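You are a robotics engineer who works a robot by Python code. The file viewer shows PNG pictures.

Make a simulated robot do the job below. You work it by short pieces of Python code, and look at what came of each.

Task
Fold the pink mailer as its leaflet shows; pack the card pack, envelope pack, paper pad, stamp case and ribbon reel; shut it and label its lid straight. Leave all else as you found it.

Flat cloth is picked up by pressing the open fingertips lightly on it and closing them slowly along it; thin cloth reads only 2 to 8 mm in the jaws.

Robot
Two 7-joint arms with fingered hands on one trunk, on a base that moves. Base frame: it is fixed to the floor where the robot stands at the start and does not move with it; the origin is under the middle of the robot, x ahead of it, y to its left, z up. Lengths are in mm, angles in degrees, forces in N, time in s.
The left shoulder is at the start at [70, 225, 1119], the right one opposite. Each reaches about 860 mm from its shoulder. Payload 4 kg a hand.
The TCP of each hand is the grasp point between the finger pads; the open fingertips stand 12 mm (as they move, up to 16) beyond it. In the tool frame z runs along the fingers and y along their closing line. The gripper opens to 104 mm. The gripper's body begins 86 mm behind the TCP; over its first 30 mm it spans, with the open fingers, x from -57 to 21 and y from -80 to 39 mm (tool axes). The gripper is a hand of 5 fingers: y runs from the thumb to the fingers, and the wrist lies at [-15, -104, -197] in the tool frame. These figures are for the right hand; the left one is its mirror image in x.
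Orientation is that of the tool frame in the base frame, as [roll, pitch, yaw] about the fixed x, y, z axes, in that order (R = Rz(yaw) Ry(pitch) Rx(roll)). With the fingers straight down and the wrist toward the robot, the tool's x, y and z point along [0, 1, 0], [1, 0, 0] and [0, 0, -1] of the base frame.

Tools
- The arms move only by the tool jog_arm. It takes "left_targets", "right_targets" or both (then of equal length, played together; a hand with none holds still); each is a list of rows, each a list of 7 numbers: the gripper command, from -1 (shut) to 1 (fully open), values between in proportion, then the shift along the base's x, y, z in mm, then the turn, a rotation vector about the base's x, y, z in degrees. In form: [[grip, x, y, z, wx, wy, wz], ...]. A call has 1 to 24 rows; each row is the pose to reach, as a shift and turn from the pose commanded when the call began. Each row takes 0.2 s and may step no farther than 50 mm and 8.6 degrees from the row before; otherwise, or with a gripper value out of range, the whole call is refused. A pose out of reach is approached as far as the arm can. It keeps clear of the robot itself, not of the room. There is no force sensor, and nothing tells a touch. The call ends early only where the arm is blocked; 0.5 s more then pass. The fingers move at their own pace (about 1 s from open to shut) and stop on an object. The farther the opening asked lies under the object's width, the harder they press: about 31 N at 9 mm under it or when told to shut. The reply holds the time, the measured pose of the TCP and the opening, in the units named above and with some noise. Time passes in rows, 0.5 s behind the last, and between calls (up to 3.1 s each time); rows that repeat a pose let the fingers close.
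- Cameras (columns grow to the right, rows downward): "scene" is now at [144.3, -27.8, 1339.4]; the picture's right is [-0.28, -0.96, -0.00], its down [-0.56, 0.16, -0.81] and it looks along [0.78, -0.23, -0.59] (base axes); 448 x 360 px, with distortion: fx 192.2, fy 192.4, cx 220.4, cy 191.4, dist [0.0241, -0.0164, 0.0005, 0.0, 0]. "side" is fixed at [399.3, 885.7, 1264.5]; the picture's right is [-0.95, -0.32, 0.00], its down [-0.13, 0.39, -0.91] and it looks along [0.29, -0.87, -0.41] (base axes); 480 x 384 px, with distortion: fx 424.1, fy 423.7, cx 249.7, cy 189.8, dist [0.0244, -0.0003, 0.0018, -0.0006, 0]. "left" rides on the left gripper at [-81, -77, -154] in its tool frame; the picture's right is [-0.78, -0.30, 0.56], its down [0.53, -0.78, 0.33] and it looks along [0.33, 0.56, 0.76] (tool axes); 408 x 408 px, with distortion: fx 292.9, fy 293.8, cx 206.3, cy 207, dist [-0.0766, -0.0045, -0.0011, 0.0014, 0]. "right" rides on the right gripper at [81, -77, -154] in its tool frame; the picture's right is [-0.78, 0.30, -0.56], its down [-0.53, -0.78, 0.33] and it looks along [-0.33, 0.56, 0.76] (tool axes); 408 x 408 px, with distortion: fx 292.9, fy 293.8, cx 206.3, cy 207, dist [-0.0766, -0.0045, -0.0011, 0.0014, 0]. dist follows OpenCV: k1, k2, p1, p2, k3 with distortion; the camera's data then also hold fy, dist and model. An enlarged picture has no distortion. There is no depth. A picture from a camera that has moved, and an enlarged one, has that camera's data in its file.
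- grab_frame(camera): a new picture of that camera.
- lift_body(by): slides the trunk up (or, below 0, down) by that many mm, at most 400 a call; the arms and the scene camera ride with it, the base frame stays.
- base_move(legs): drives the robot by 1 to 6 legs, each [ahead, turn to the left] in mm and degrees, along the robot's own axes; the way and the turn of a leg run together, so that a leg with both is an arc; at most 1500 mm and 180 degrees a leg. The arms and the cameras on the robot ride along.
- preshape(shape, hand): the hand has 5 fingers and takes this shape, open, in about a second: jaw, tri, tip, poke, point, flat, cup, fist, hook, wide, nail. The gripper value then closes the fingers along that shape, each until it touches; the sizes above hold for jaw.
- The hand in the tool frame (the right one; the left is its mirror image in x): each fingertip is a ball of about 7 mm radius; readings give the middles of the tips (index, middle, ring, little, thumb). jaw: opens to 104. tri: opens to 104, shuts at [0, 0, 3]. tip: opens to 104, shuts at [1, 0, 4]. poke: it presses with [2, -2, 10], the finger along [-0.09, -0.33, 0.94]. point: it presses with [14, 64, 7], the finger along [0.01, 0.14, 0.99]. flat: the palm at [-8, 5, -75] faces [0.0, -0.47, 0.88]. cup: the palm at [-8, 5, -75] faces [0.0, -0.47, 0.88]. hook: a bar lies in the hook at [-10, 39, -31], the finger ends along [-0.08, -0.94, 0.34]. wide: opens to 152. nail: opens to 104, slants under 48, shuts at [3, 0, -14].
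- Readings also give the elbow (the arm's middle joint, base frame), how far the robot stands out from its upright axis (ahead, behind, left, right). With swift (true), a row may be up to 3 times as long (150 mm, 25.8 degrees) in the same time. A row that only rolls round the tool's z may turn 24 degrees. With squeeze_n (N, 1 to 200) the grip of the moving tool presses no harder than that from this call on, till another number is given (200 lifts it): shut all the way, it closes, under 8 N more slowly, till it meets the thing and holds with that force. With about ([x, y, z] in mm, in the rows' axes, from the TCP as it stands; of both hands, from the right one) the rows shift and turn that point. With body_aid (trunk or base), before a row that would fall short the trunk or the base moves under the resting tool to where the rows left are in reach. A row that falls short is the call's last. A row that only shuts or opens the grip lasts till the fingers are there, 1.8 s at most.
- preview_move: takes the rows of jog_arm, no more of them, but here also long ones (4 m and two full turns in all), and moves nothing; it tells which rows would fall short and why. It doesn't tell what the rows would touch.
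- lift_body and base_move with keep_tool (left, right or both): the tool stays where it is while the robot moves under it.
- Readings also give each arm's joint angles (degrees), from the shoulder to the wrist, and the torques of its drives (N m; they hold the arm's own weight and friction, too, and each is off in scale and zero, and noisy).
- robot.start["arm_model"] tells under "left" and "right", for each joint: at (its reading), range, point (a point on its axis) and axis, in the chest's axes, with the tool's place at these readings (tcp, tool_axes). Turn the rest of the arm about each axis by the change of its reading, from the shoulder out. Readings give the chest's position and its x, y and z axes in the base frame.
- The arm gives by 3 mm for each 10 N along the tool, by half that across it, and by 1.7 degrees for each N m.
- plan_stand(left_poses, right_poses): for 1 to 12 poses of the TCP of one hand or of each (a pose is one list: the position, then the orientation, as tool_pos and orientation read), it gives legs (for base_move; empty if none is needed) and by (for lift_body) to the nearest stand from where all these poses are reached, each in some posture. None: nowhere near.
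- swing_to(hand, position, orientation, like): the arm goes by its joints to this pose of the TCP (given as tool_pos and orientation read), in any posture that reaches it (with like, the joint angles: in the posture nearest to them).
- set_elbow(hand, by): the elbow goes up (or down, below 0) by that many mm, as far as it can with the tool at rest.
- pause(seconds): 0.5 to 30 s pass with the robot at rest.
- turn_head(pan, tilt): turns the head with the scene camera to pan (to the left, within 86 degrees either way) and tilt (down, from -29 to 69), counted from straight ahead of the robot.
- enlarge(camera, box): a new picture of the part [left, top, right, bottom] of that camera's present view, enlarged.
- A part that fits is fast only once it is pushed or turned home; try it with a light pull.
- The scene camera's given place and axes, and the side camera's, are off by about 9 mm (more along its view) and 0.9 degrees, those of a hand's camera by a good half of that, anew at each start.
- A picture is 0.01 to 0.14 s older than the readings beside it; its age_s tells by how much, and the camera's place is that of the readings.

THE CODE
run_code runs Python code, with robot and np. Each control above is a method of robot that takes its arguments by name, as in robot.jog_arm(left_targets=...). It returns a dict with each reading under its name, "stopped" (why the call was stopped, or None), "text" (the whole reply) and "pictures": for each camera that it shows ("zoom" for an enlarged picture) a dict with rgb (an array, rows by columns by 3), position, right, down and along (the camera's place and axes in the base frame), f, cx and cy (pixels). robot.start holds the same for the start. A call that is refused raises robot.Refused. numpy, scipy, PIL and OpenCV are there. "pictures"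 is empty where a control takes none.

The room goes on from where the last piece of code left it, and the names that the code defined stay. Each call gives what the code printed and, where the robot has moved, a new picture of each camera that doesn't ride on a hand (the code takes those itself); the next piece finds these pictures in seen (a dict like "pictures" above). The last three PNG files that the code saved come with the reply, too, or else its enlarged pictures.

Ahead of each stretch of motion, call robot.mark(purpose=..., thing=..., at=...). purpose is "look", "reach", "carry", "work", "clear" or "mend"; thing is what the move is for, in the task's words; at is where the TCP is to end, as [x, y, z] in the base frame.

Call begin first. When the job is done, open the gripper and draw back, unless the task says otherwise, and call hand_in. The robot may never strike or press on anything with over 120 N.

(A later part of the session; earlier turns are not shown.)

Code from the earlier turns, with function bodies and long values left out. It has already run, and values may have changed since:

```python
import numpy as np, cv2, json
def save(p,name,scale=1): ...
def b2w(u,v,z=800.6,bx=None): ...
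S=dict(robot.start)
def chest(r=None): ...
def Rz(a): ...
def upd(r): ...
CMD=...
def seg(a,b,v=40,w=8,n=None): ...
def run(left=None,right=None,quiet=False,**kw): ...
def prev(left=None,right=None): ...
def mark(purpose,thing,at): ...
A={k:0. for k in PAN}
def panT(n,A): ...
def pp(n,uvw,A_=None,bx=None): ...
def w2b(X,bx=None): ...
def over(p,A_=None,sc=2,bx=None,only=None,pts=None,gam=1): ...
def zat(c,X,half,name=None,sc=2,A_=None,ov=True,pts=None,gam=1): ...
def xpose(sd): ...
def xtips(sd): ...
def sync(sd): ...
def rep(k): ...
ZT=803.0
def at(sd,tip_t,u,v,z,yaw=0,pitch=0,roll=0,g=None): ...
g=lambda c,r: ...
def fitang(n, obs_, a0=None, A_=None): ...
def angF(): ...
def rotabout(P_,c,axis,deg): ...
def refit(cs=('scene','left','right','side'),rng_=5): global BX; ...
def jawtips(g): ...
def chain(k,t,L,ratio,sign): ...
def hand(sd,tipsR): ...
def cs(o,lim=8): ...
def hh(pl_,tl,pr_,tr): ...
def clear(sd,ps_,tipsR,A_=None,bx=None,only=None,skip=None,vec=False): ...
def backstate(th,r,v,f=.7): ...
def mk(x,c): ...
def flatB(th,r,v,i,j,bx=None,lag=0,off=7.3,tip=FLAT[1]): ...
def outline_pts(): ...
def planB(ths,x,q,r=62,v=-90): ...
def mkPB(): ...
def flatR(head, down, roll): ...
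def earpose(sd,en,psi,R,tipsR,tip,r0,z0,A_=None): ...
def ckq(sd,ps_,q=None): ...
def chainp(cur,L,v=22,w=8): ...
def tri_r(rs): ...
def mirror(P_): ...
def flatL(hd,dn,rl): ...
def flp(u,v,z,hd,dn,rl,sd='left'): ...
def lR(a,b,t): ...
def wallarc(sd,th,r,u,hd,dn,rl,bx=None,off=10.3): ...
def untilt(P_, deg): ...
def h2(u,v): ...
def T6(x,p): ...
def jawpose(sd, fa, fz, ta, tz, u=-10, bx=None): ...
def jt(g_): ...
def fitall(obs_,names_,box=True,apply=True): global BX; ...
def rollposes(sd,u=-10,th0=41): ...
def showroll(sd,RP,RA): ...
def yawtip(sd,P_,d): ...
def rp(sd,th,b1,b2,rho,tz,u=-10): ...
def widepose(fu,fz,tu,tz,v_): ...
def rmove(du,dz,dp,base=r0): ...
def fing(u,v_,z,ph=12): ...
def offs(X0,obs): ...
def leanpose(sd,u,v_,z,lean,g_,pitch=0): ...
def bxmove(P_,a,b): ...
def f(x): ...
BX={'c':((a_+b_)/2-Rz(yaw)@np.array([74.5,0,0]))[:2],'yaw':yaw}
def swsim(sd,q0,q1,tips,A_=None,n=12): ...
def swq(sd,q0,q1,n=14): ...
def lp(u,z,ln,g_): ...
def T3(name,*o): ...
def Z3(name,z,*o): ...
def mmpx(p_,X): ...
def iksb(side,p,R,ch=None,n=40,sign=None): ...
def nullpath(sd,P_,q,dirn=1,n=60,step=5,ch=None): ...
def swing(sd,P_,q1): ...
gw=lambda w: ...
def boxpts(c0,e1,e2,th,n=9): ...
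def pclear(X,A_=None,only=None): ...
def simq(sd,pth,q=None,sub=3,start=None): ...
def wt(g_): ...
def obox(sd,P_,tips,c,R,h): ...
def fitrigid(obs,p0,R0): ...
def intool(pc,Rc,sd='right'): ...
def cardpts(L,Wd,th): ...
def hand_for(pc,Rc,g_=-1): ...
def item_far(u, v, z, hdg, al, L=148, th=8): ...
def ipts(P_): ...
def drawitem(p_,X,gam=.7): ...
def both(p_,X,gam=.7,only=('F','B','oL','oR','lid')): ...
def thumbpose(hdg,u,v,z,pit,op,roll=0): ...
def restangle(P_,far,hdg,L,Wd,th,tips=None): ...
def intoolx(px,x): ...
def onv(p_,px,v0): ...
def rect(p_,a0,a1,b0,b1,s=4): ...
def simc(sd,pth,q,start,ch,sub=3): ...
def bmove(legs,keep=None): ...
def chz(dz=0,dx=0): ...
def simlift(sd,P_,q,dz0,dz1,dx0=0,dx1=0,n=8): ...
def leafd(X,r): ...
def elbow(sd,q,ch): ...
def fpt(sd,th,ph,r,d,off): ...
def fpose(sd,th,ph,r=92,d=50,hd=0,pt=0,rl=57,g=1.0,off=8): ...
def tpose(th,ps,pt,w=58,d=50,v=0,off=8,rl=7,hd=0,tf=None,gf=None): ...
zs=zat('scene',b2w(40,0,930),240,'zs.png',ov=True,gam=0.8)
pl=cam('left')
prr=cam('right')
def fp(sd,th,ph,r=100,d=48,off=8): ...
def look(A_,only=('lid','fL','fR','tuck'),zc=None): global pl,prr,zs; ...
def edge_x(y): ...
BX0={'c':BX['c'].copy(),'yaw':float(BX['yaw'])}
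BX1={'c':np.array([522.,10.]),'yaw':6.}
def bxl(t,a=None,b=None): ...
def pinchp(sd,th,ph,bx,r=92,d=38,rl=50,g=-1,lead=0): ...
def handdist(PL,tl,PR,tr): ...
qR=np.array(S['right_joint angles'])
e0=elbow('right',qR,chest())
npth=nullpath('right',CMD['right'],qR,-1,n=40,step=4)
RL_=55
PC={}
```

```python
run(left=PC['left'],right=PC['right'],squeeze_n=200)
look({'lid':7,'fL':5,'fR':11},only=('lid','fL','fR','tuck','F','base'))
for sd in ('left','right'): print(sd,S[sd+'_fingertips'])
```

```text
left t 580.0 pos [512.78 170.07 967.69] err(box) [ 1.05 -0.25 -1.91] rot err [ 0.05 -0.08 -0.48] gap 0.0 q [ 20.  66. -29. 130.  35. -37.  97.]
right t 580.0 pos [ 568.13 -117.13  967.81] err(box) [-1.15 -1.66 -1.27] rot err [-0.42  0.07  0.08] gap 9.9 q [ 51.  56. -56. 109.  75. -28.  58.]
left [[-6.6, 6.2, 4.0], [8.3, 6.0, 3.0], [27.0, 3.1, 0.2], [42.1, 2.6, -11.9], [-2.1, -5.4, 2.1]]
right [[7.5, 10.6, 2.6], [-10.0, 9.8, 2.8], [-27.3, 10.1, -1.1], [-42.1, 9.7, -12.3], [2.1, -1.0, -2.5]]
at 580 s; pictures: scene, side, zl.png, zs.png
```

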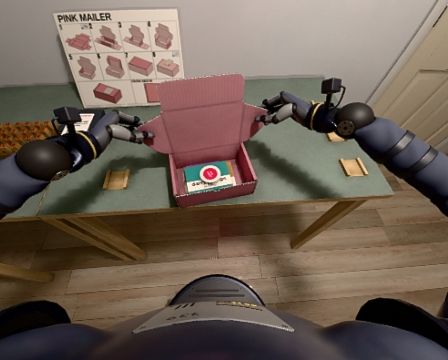

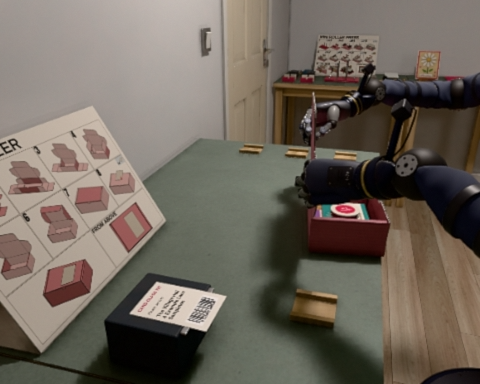

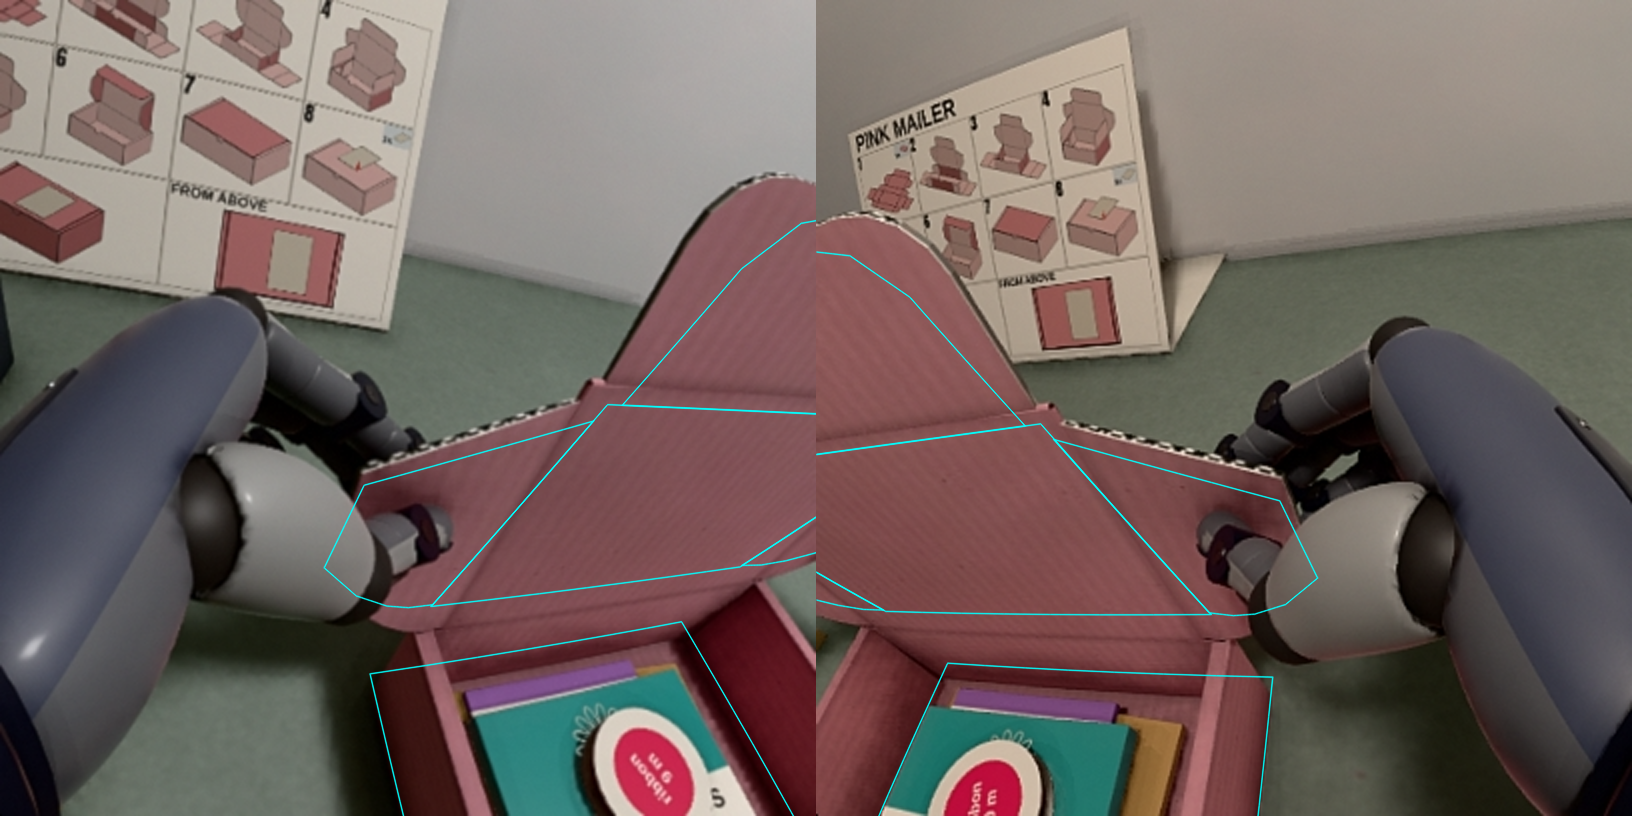

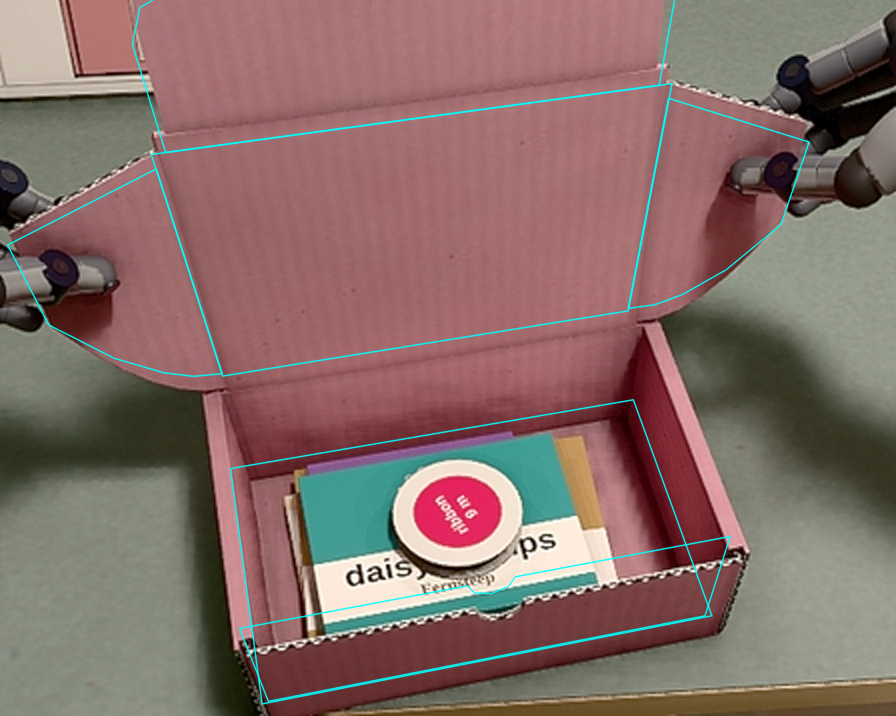

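```python
obs=[(zs,h2(152,134),'lid',[295.5,105.5]),(zs,h2(668,66),'lid',[295.5,-105.5]),(zs,h2(10,236),'fL',[265,171]),(zs,h2(808,128),'fR',[265,-171]),
(pl,h2(596,379),'lid',[295.5,105.5]),(pl,h2(363,472),'fL',[265,171]),(prr,h2(1049-816,404),'lid',[295.5,-105.5]),(prr,h2(1281-816,476),'fR',[265,-171]),
(zs,h2(218,390),'lid',[150,105.5]),(zs,h2(640,321),'lid',[150,-105.5]),(pl,h2(431,631),'lid',[150,105.5]),(prr,h2(1214-816,639),'lid',[150,-105.5]),
(zs,h2(721,634),'base',[-76,-117,-3])]
fitall(obs,['lid','fL','fR'])
look(None,only=('lid','fL','fR','tuck','F','base'))
for sd in ('left','right'):
    n='fL' if sd=='left' else 'fR'; R_,t_=panT(n,A); print(sd,((w2b(xtips(sd))-t_)@R_).round(1)[[0,1,2,4]].tolist()); print((R_.T@Rz(BX['yaw']).T@xpose(sd)[1]).round(2))
```

```text
BX [474.3  12.2  12.1] {'lid': np.float64(-0.5), 'fL': np.float64(6.6), 'fR': np.float64(9.7)} res [1.1 0.4 0.8 0.3 0.4 0.9 1.4 0.5 3.7 3.2 4.1 3.2 1.6]
left [[244.6, 139.3, -7.1], [233.0, 148.5, -8.8], [218.9, 161.4, -8.2], [240.5, 143.8, 3.9]]
[[-0.82  0.13 -0.56]
 [ 0.56 -0.03 -0.83]
 [-0.13 -0.99 -0.05]]
right [[246.8, -141.2, -7.9], [232.2, -150.8, -8.8], [220.2, -163.8, -10.4], [243.7, -148.2, 3.5]]
[[ 0.82  0.13 -0.55]
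 [ 0.56 -0.02  0.83]
 [ 0.09 -0.99 -0.09]]
at 580 s; pictures: zl.png, zs.png
```

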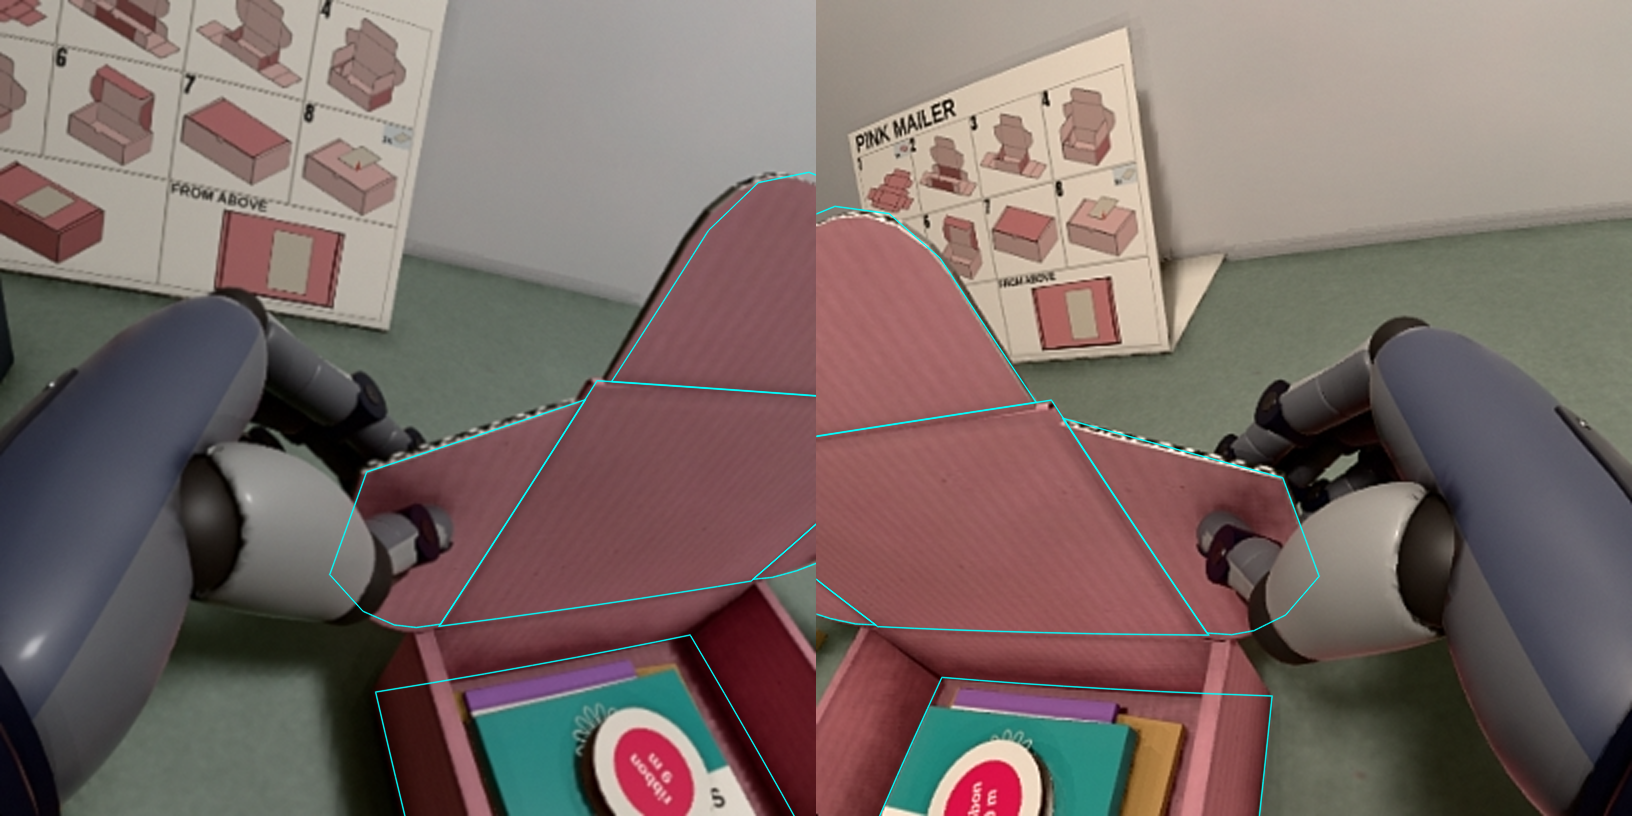

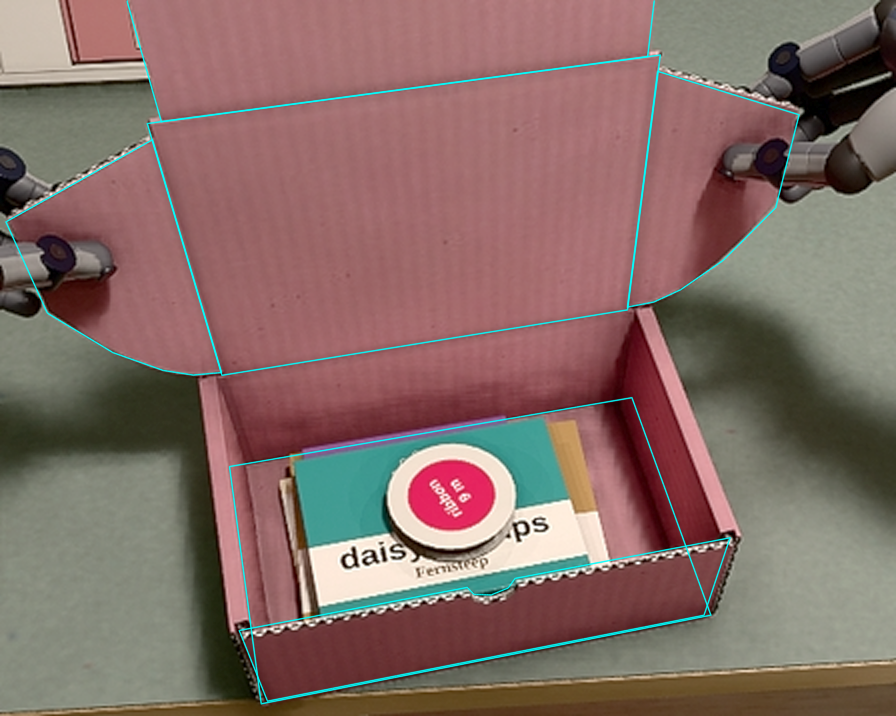

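```python
sync('left'); sync('right')
BX0={'c':BX['c'].copy(),'yaw':float(BX['yaw'])}; BX1={'c':np.array([520.,10.]),'yaw':6.}
def Tpan(n,A_,bx):
    R_,t_=panT(n,{**A,**A_}); Rb=Rz(bx['yaw']); return Rb@R_, Rb@t_+np.r_[bx['c'],ZT]
FN={'left':'fL','right':'fR'}; REL={}
for sd in FN:
    Rw,tw=Tpan(FN[sd],{},BX); REL[sd]=(Rw.T@(CMD[sd][0]-tw),Rw.T@CMD[sd][1])
def held(sd,th,ph,bx,lead=0):
    Rw,tw=Tpan(FN[sd],{'lid':th,FN[sd]:ph},bx); R2,_=Tpan(FN[sd],{'lid':th,FN[sd]:ph+lead},bx)
    return [tw+Rw@REL[sd][0],R2@REL[sd][1],-1]
ts_=np.linspace(0,1,13)[1:]
P={sd:[held(sd,A['lid']+2*t,A[FN[sd]]*(1-t)+62*t,bxl(min(1,t*1.3)),lead=6*t) for t in ts_] for sd in FN}
for sd in FN:
    for P_,(ok,q) in list(zip(P[sd],simq(sd,P[sd])))[1::2]: print(sd,ok,q.round(),P_[0].round(),elbow(sd,q,chest()).round())
print(handdist(P['left'][-1],jt(-1),P['right'][-1],jt(-1)))
good=prev(left=P['left'],right=P['right'])
```

```text
left True [ 19.  58. -27. 134.  22. -50. 105.] [520. 166. 968.] [146. 499. 972.]
left True [ 20.  49. -29. 135.  11. -64. 109.] [527. 161. 968.] [161. 468. 937.]
left True [ 22.  41. -33. 136.  -1. -76. 112.] [534. 156. 967.] [181. 432. 908.]
left True [ 24.  33. -37. 134. -12. -86. 114.] [543. 150. 967.] [201. 392. 888.]
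left True [ 27.  25. -42. 131. -23. -96. 115.] [546. 144. 967.] [219. 352. 875.]
left True [  29.   18.  -46.  127.  -34. -106.  117.] [543. 138. 967.] [235. 311. 868.]
right True [ 43.  55. -49. 116.  45. -35.  86.] [ 568. -119.  968.] [ 211. -488. 1001.]
right True [ 36.  50. -43. 122.  25. -48. 101.] [ 568. -119.  968.] [ 208. -470.  969.]
right True [ 33.  43. -41. 126.  11. -62. 110.] [ 569. -119.  967.] [ 214. -442.  940.]
right True [ 33.  35. -43. 127.  -2. -76. 115.] [ 571. -117.  967.] [ 226. -406.  915.]
right True [ 33.  28. -46. 126. -14. -88. 118.] [ 570. -113.  967.] [ 240. -367.  898.]
right True [ 34.  21. -50. 123. -24. -99. 121.] [ 566. -108.  967.] [ 253. -329.  888.]
(83, 'camera', 'camera')
every row is in reach
at 580 s; pictures: scene, side
```

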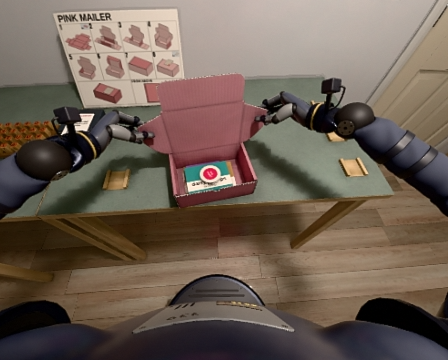

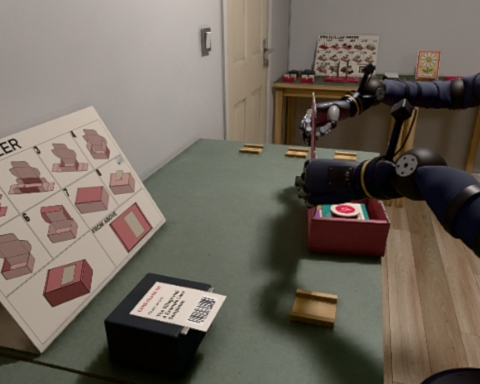

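```python
mark('work','pink mailer lid side flaps',P['right'][-1][0])
run(left=P['left'],right=P['right'])
BX=BX1; A.update({'lid':1.5,'fL':62,'fR':62})
look(None,only=('lid','fL','fR','tuck','F','base'))
for sd in ('left','right'): print(sd,S[sd+'_fingertips'],S[sd+'_joint torques'])
```

```text
left t 582.9 pos [540.83 136.4  969.59] err(box) [-2.18 -1.12  2.91] rot err [-0.15 -0.08  0.31] gap 0.0 q [  29.   17.  -46.  127.  -35. -107.  116.]
right t 582.9 pos [ 562.58 -106.96  970.46] err(box) [-3.23  1.53  3.78] rot err [ 0.06 -0.57 -0.07] gap 5.9 q [ 35.  21. -50. 124. -24. -99. 121.]
left [[-5.9, 7.0, 4.4], [11.3, 5.0, 3.1], [26.7, 2.5, -0.1], [42.1, 2.6, -11.9], [-1.9, -4.9, 1.7]] [12.34, -0.7, 1.59, 3.47, -0.09, 0.8, -0.23]
right [[6.1, 9.4, 4.9], [-10.2, 9.9, 3.1], [-27.2, 11.0, -0.6], [-41.6, 6.8, -12.0], [1.4, -1.9, -0.8]] [9.57, -0.66, 1.94, 1.85, -0.13, 0.47, 0.05]
at 583 s; pictures: scene, side, zl.png, zs.png
```

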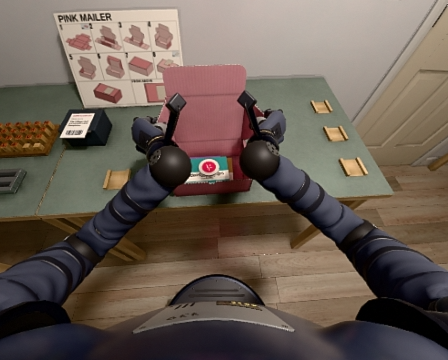

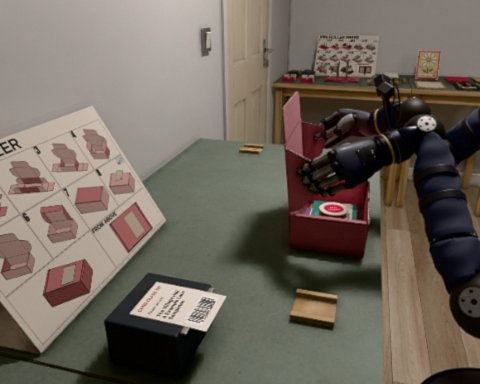

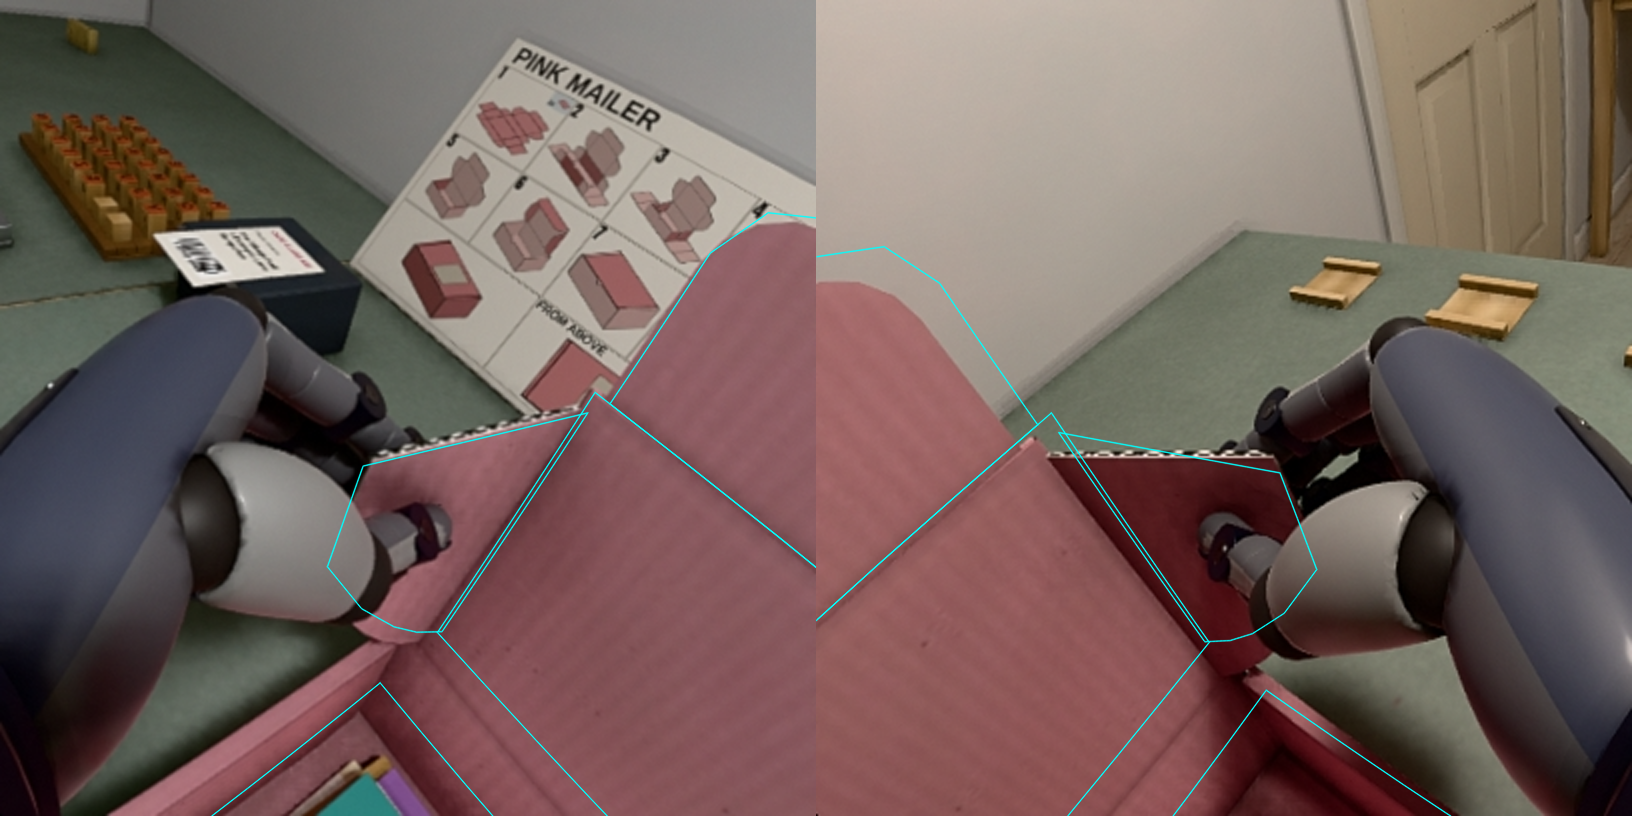

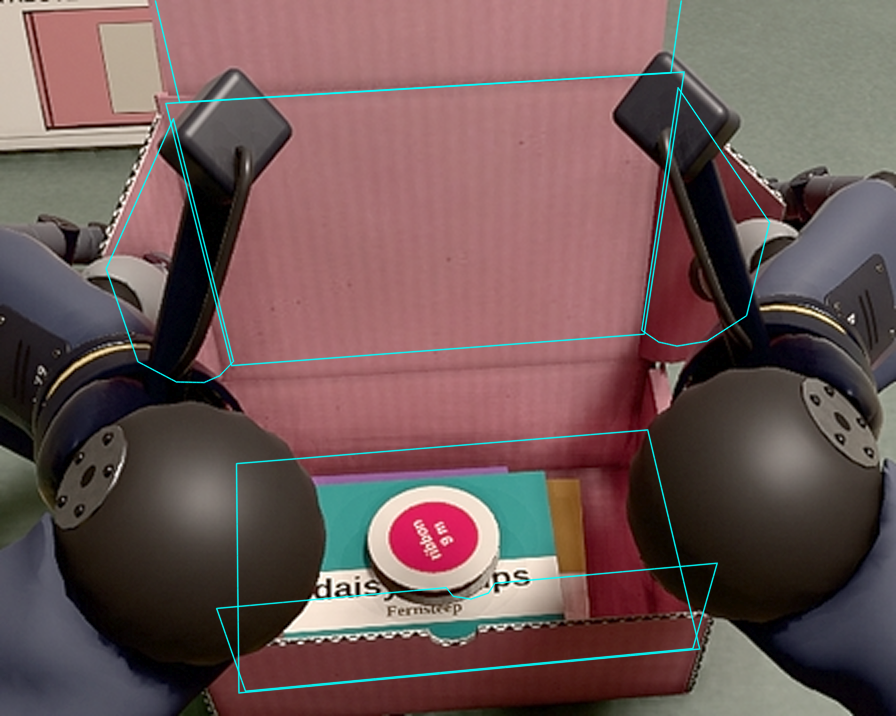

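```python
zd=zat('side',b2w(0,0,900),170,'zd.png',ov=False,gam=0.8)
save(np.hstack([over(pl,only=[],gam=0.8),over(prr,only=[],gam=0.8)]),'zl.png')
save(over(zs,only=[],gam=0.8),'zs.png')
```

```text
at 583 s; pictures: zd.png, zl.png, zs.png
```

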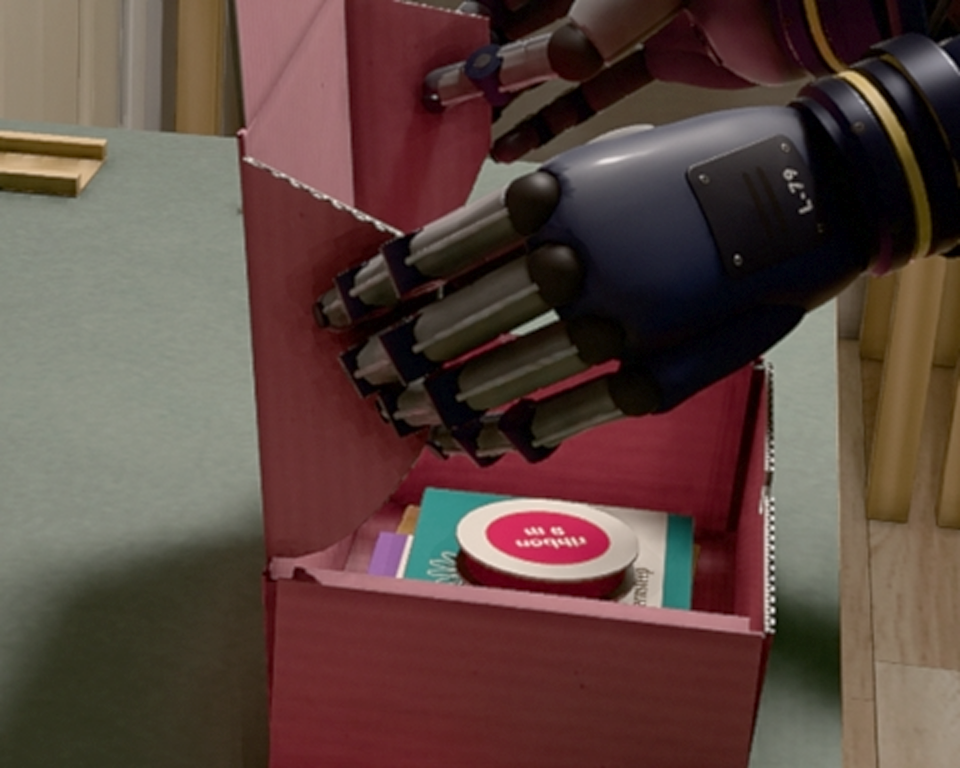

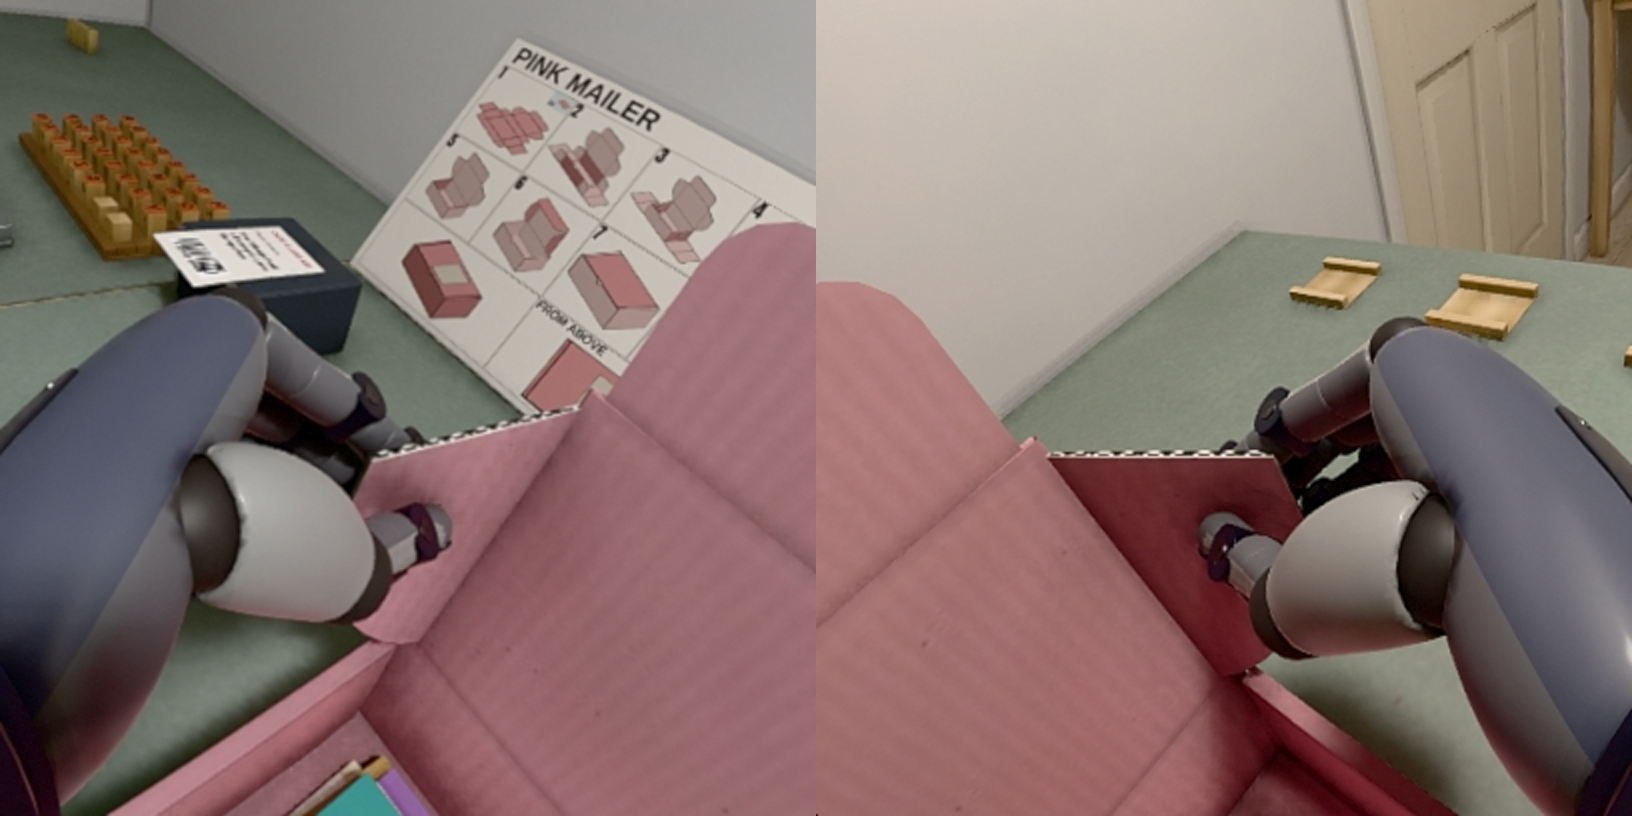

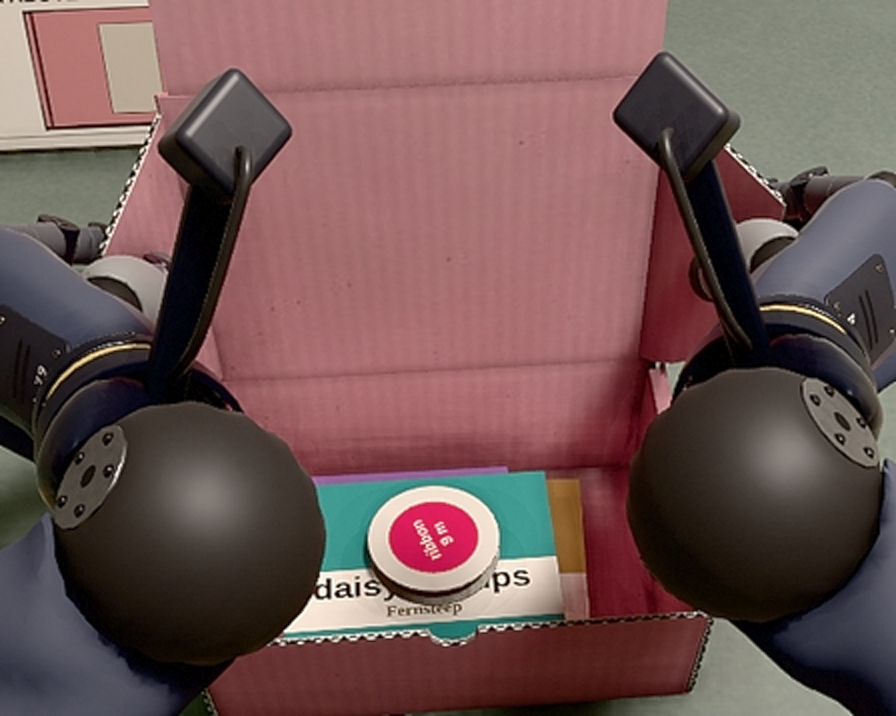

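```python
obs=[(zs,h2(157,96),'lid',[295.5,105.5]),(zs,h2(783,207),'fR',[265,-171]),(zs,h2(219,381),'lid',[150,105.5]),(zs,h2(641,358),'lid',[150,-105.5]),
(zs,h2(690,692),'base',[-76,-117,-3]),(zs,h2(453,641),'F',[-138.5,0,-1.5]),(zs,h2(709,612),'F',[-149.5,-113,-3]),
(pl,h2(597,392),'lid',[295.5,105.5]),(pl,h2(372,460),'fL',[265,171]),(pl,h2(418,641),'lid',[150,105.5]),
(prr,h2(217,441),'lid',[295.5,-105.5]),(prr,h2(457,457),'fR',[265,-171]),(prr,h2(410,675),'lid',[150,-105.5]),
(zd,h2(241,133),'lid',[295.5,105.5,-3]),(zd,h2(270,562),'lid',[152,105.5,-3]),(zd,h2(774,632),'F',[-149.5,113,-3]),(zd,h2(488,17),'fR',[265,-171])]
fitall(obs,['lid','fL','fR','B','F'])
look(None,only=('lid','fL','fR','tuck','F','base','sL','sR'))
zd=zat('side',b2w(0,0,880),190,'zd.png',ov=True,gam=0.8)
for sd in ('left','right'):
    n='fL' if sd=='left' else 'fR'; R_,t_=panT(n,A); print(sd,((w2b(xtips(sd))-t_)@R_).round(1)[[0,1,2,4]].tolist()); print((R_.T@Rz(BX['yaw']).T@xpose(sd)[1]).round(2))
```

```text
BX [500.7  15.2   4.6] {'lid': np.float64(-2.2), 'fL': np.float64(71.5), 'fR': np.float64(51.5), 'B': np.float64(87.1), 'F': np.float64(86.3)} res [1.6 1.1 1.4 0.9 0.7 1.1 0.9 4.7 0.2 3.4 5.2 2.9 2.  1.4 2.6 1.3 1.4]
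left [[244.0, 137.4, -7.3], [229.3, 146.5, -8.3], [217.0, 156.6, -8.4], [239.7, 142.2, 3.8]]
[[-0.87  0.17 -0.46]
 [ 0.46 -0.05 -0.89]
 [-0.18 -0.98 -0.04]]
right [[245.6, -141.7, -6.9], [232.2, -151.1, -6.9], [219.1, -162.7, -6.9], [242.1, -145.3, 5.6]]
[[ 0.88  0.17 -0.45]
 [ 0.48 -0.29  0.83]
 [ 0.01 -0.94 -0.34]]
at 583 s; pictures: zl.png, zs.png, zd.png
```

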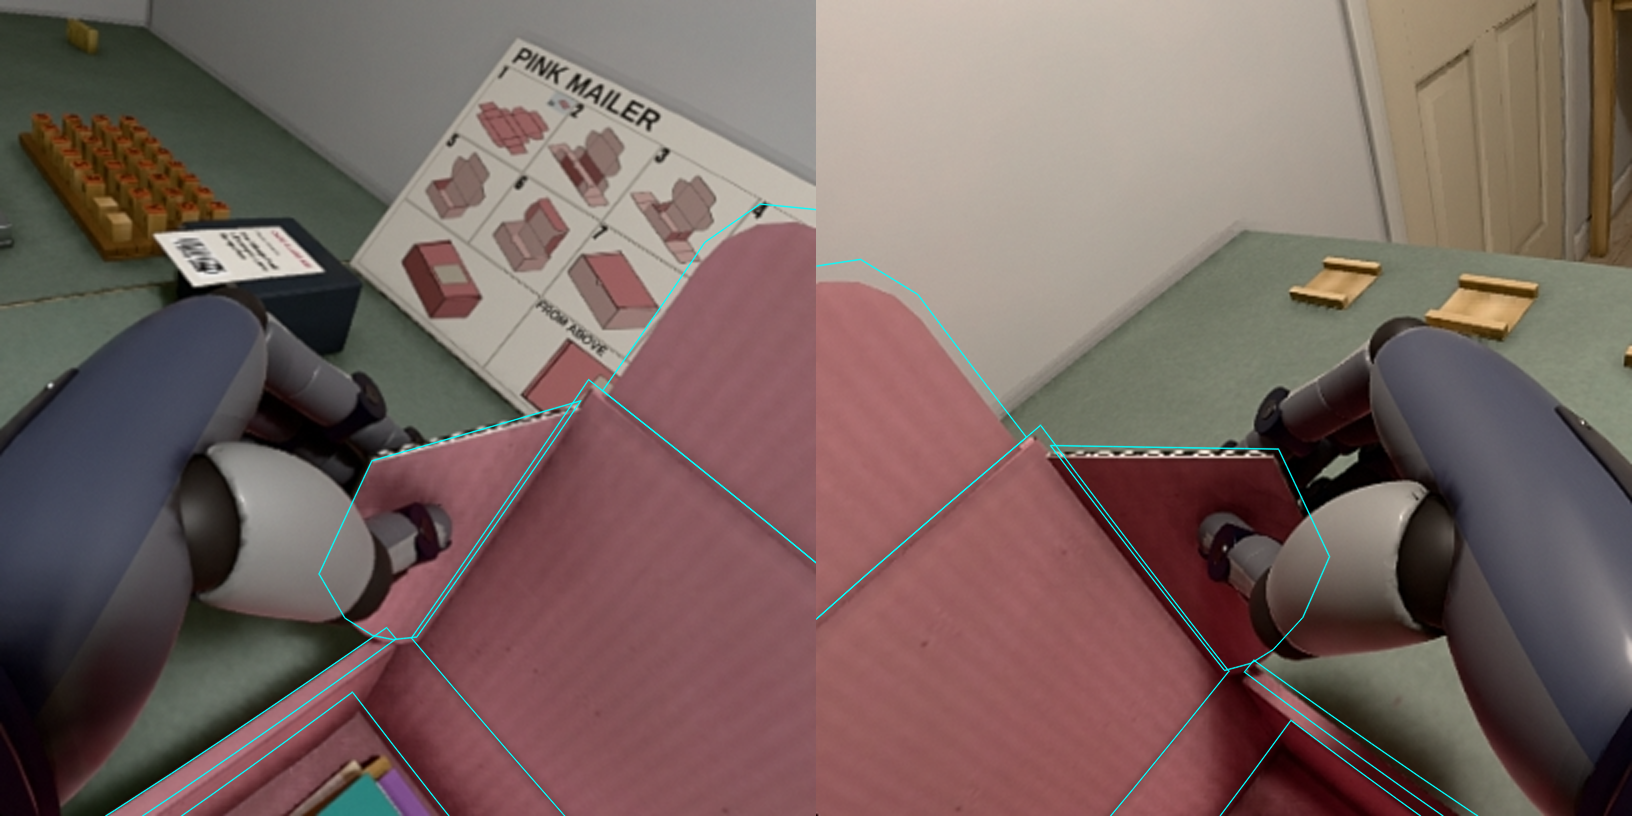

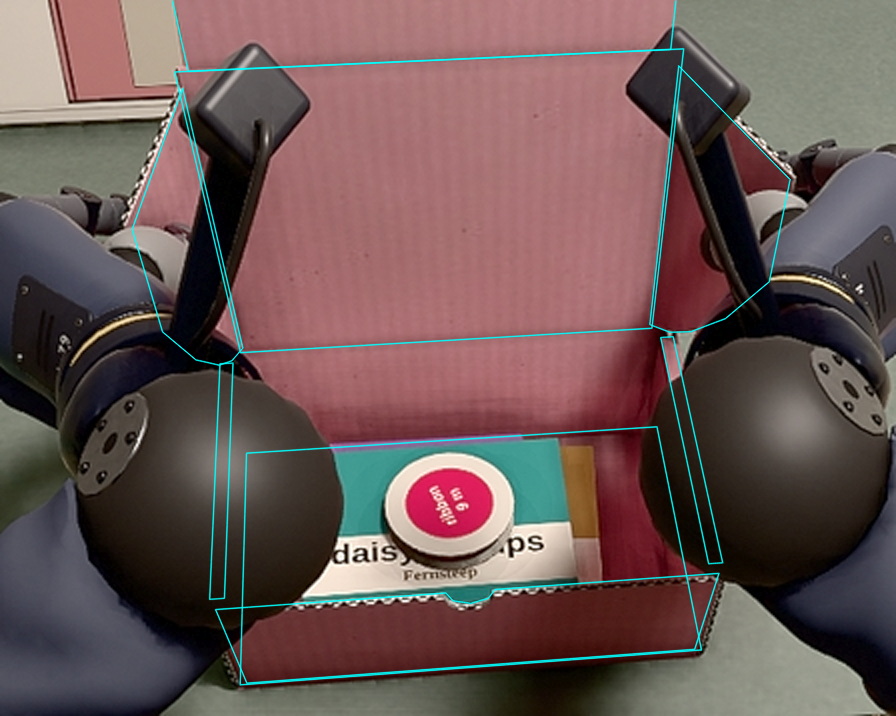

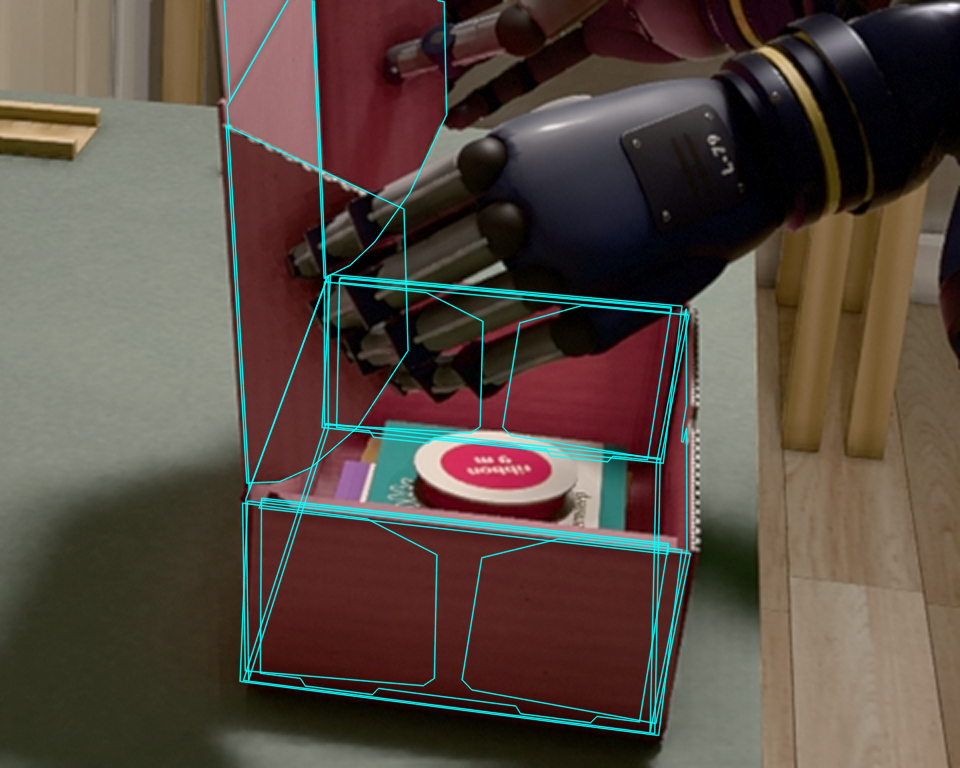

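```python
sync('left'); sync('right')
def tipT(sd,w):
    t=jt(w/52-1).copy()
    if sd=='left': t[:,0]*=-1
    return t
def gof(sd,w): return w/52-1 if sd=='left' else gw(w)
def floc(sd,X,A_=None):
    Rw,tw=Tpan(FN[sd],A_ or {},BX); return Rw.T@(X-tw)
def fw(sd,loc,ph,th=None):
    Rw,tw=Tpan(FN[sd],{FN[sd]:ph,**({'lid':th} if th is not None else {})},BX); return Rw@loc+tw
P={}
for sd in FN:
    sg=-1 if sd=='right' else 1; ph0=A[FN[sd]]; cur=CMD[sd]
    X0=xtips(sd)[0]; l0=floc(sd,X0); t0=cur[1].T@(X0-cur[0])
    out=[]
    Rr=cur[1]
    if sd=='right':
        for k in (1,2,3):
            ph=ph0+(72-ph0)*k/3; Rr=Rz(-2*k)@cur[1]; out.append([fw(sd,l0+[0,-sg*0.6*k,0],ph)-Rr@t0,Rr,-1])
        l0=l0+[0,-sg*1.8,0]
    else: out=[cur]*3
    for w,ph in ((5,75),(14,80),(24,86),(34,92),(42,98),(45,102)):
        l=l0+[0,-sg*8*np.radians(ph-72),-2]
        out.append([fw(sd,l,ph)-Rr@tipT(sd,w)[0],Rr,gof(sd,w)])
    P[sd]=out
    for P_,(ok,q) in zip(out,simq(sd,out)): print(sd,ok,q.round(),w2b(P_[0]).round(1))
    d=clear(sd,out[-1],jt(45/52-1),{'fL':102,'fR':102}); print({k:(round(v[0]),v[1]) for k,v in d.items() if v[0]<15})
    C,r,nm=hand(sd,jt(45/52-1)); d=clear(sd,out[-1],jt(45/52-1),{'fL':102,'fR':102},only=[FN[sd]],skip=['indextip','index','middle','middletip']); print(d)
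print(handdist(P['left'][-1],jt(-.13),P['right'][-1],jt(-.13)))
good=prev(left=P['left'],right=P['right'])
```

```text
left True [  29.   17.  -46.  127.  -35. -106.  117.] [ 49.7 117.6 166.6]
left True [  29.   17.  -46.  127.  -35. -106.  117.] [ 49.7 117.6 166.6]
left True [  29.   17.  -46.  127.  -35. -106.  117.] [ 49.7 117.6 166.6]
left True [  29.   17.  -46.  127.  -35. -107.  117.] [ 48.5 115.5 166.3]
left True [  29.   16.  -47.  126.  -36. -107.  117.] [ 45.4 108.9 166.3]
left True [  29.   15.  -48.  126.  -37. -108.  117.] [ 42.5 101.4 166.1]
left True [  30.   14.  -49.  125.  -38. -109.  117.] [ 40.1  93.9 165.7]
left True [  30.   13.  -50.  125.  -39. -109.  117.] [ 38.7  87.3 165.3]
left True [  30.   12.  -50.  124.  -39. -109.  117.] [ 38.5  84.  165. ]
{'fL': (-1, 'indextip')}
{'table': (np.float64(99.0), 'wrist'), 'things': (np.float64(99.0), 'wrist'), 'fL': (np.float64(14.172932690011674), 'ringtip')}
right True [  35.   19.  -51.  123.  -27. -102.  121.] [  49.7 -122.9  167.7]
right True [  35.   17.  -52.  122.  -29. -104.  122.] [  47.8 -118.9  167.9]
right True [  36.   15.  -53.  121.  -31. -106.  122.] [  46.5 -114.7  168. ]
right True [  36.   15.  -53.  121.  -31. -106.  122.] [  46.9 -114.7  168. ]
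right True [  36.   14.  -54.  121.  -32. -107.  122.] [  44.2 -107.7  167.9]
right True [  36.   13.  -55.  120.  -33. -108.  122.] [ 41.7 -99.7 167.7]
right True [  36.   12.  -56.  120.  -34. -109.  122.] [ 39.9 -91.7 167.3]
right True [  36.   11.  -56.  119.  -34. -109.  122.] [ 38.9 -84.7 166.9]
right True [  37.   10.  -57.  119.  -35. -109.  122.] [ 38.9 -81.2 166.7]
{'fR': (-1, 'indextip')}
{'table': (np.float64(99.0), 'wrist'), 'things': (np.float64(99.0), 'wrist'), 'fR': (np.float64(11.98371236517081), 'ringtip')}
(-17, 'wrist', 'wrist')
every row is in reach
at 583 s; pictures: scene, side
```

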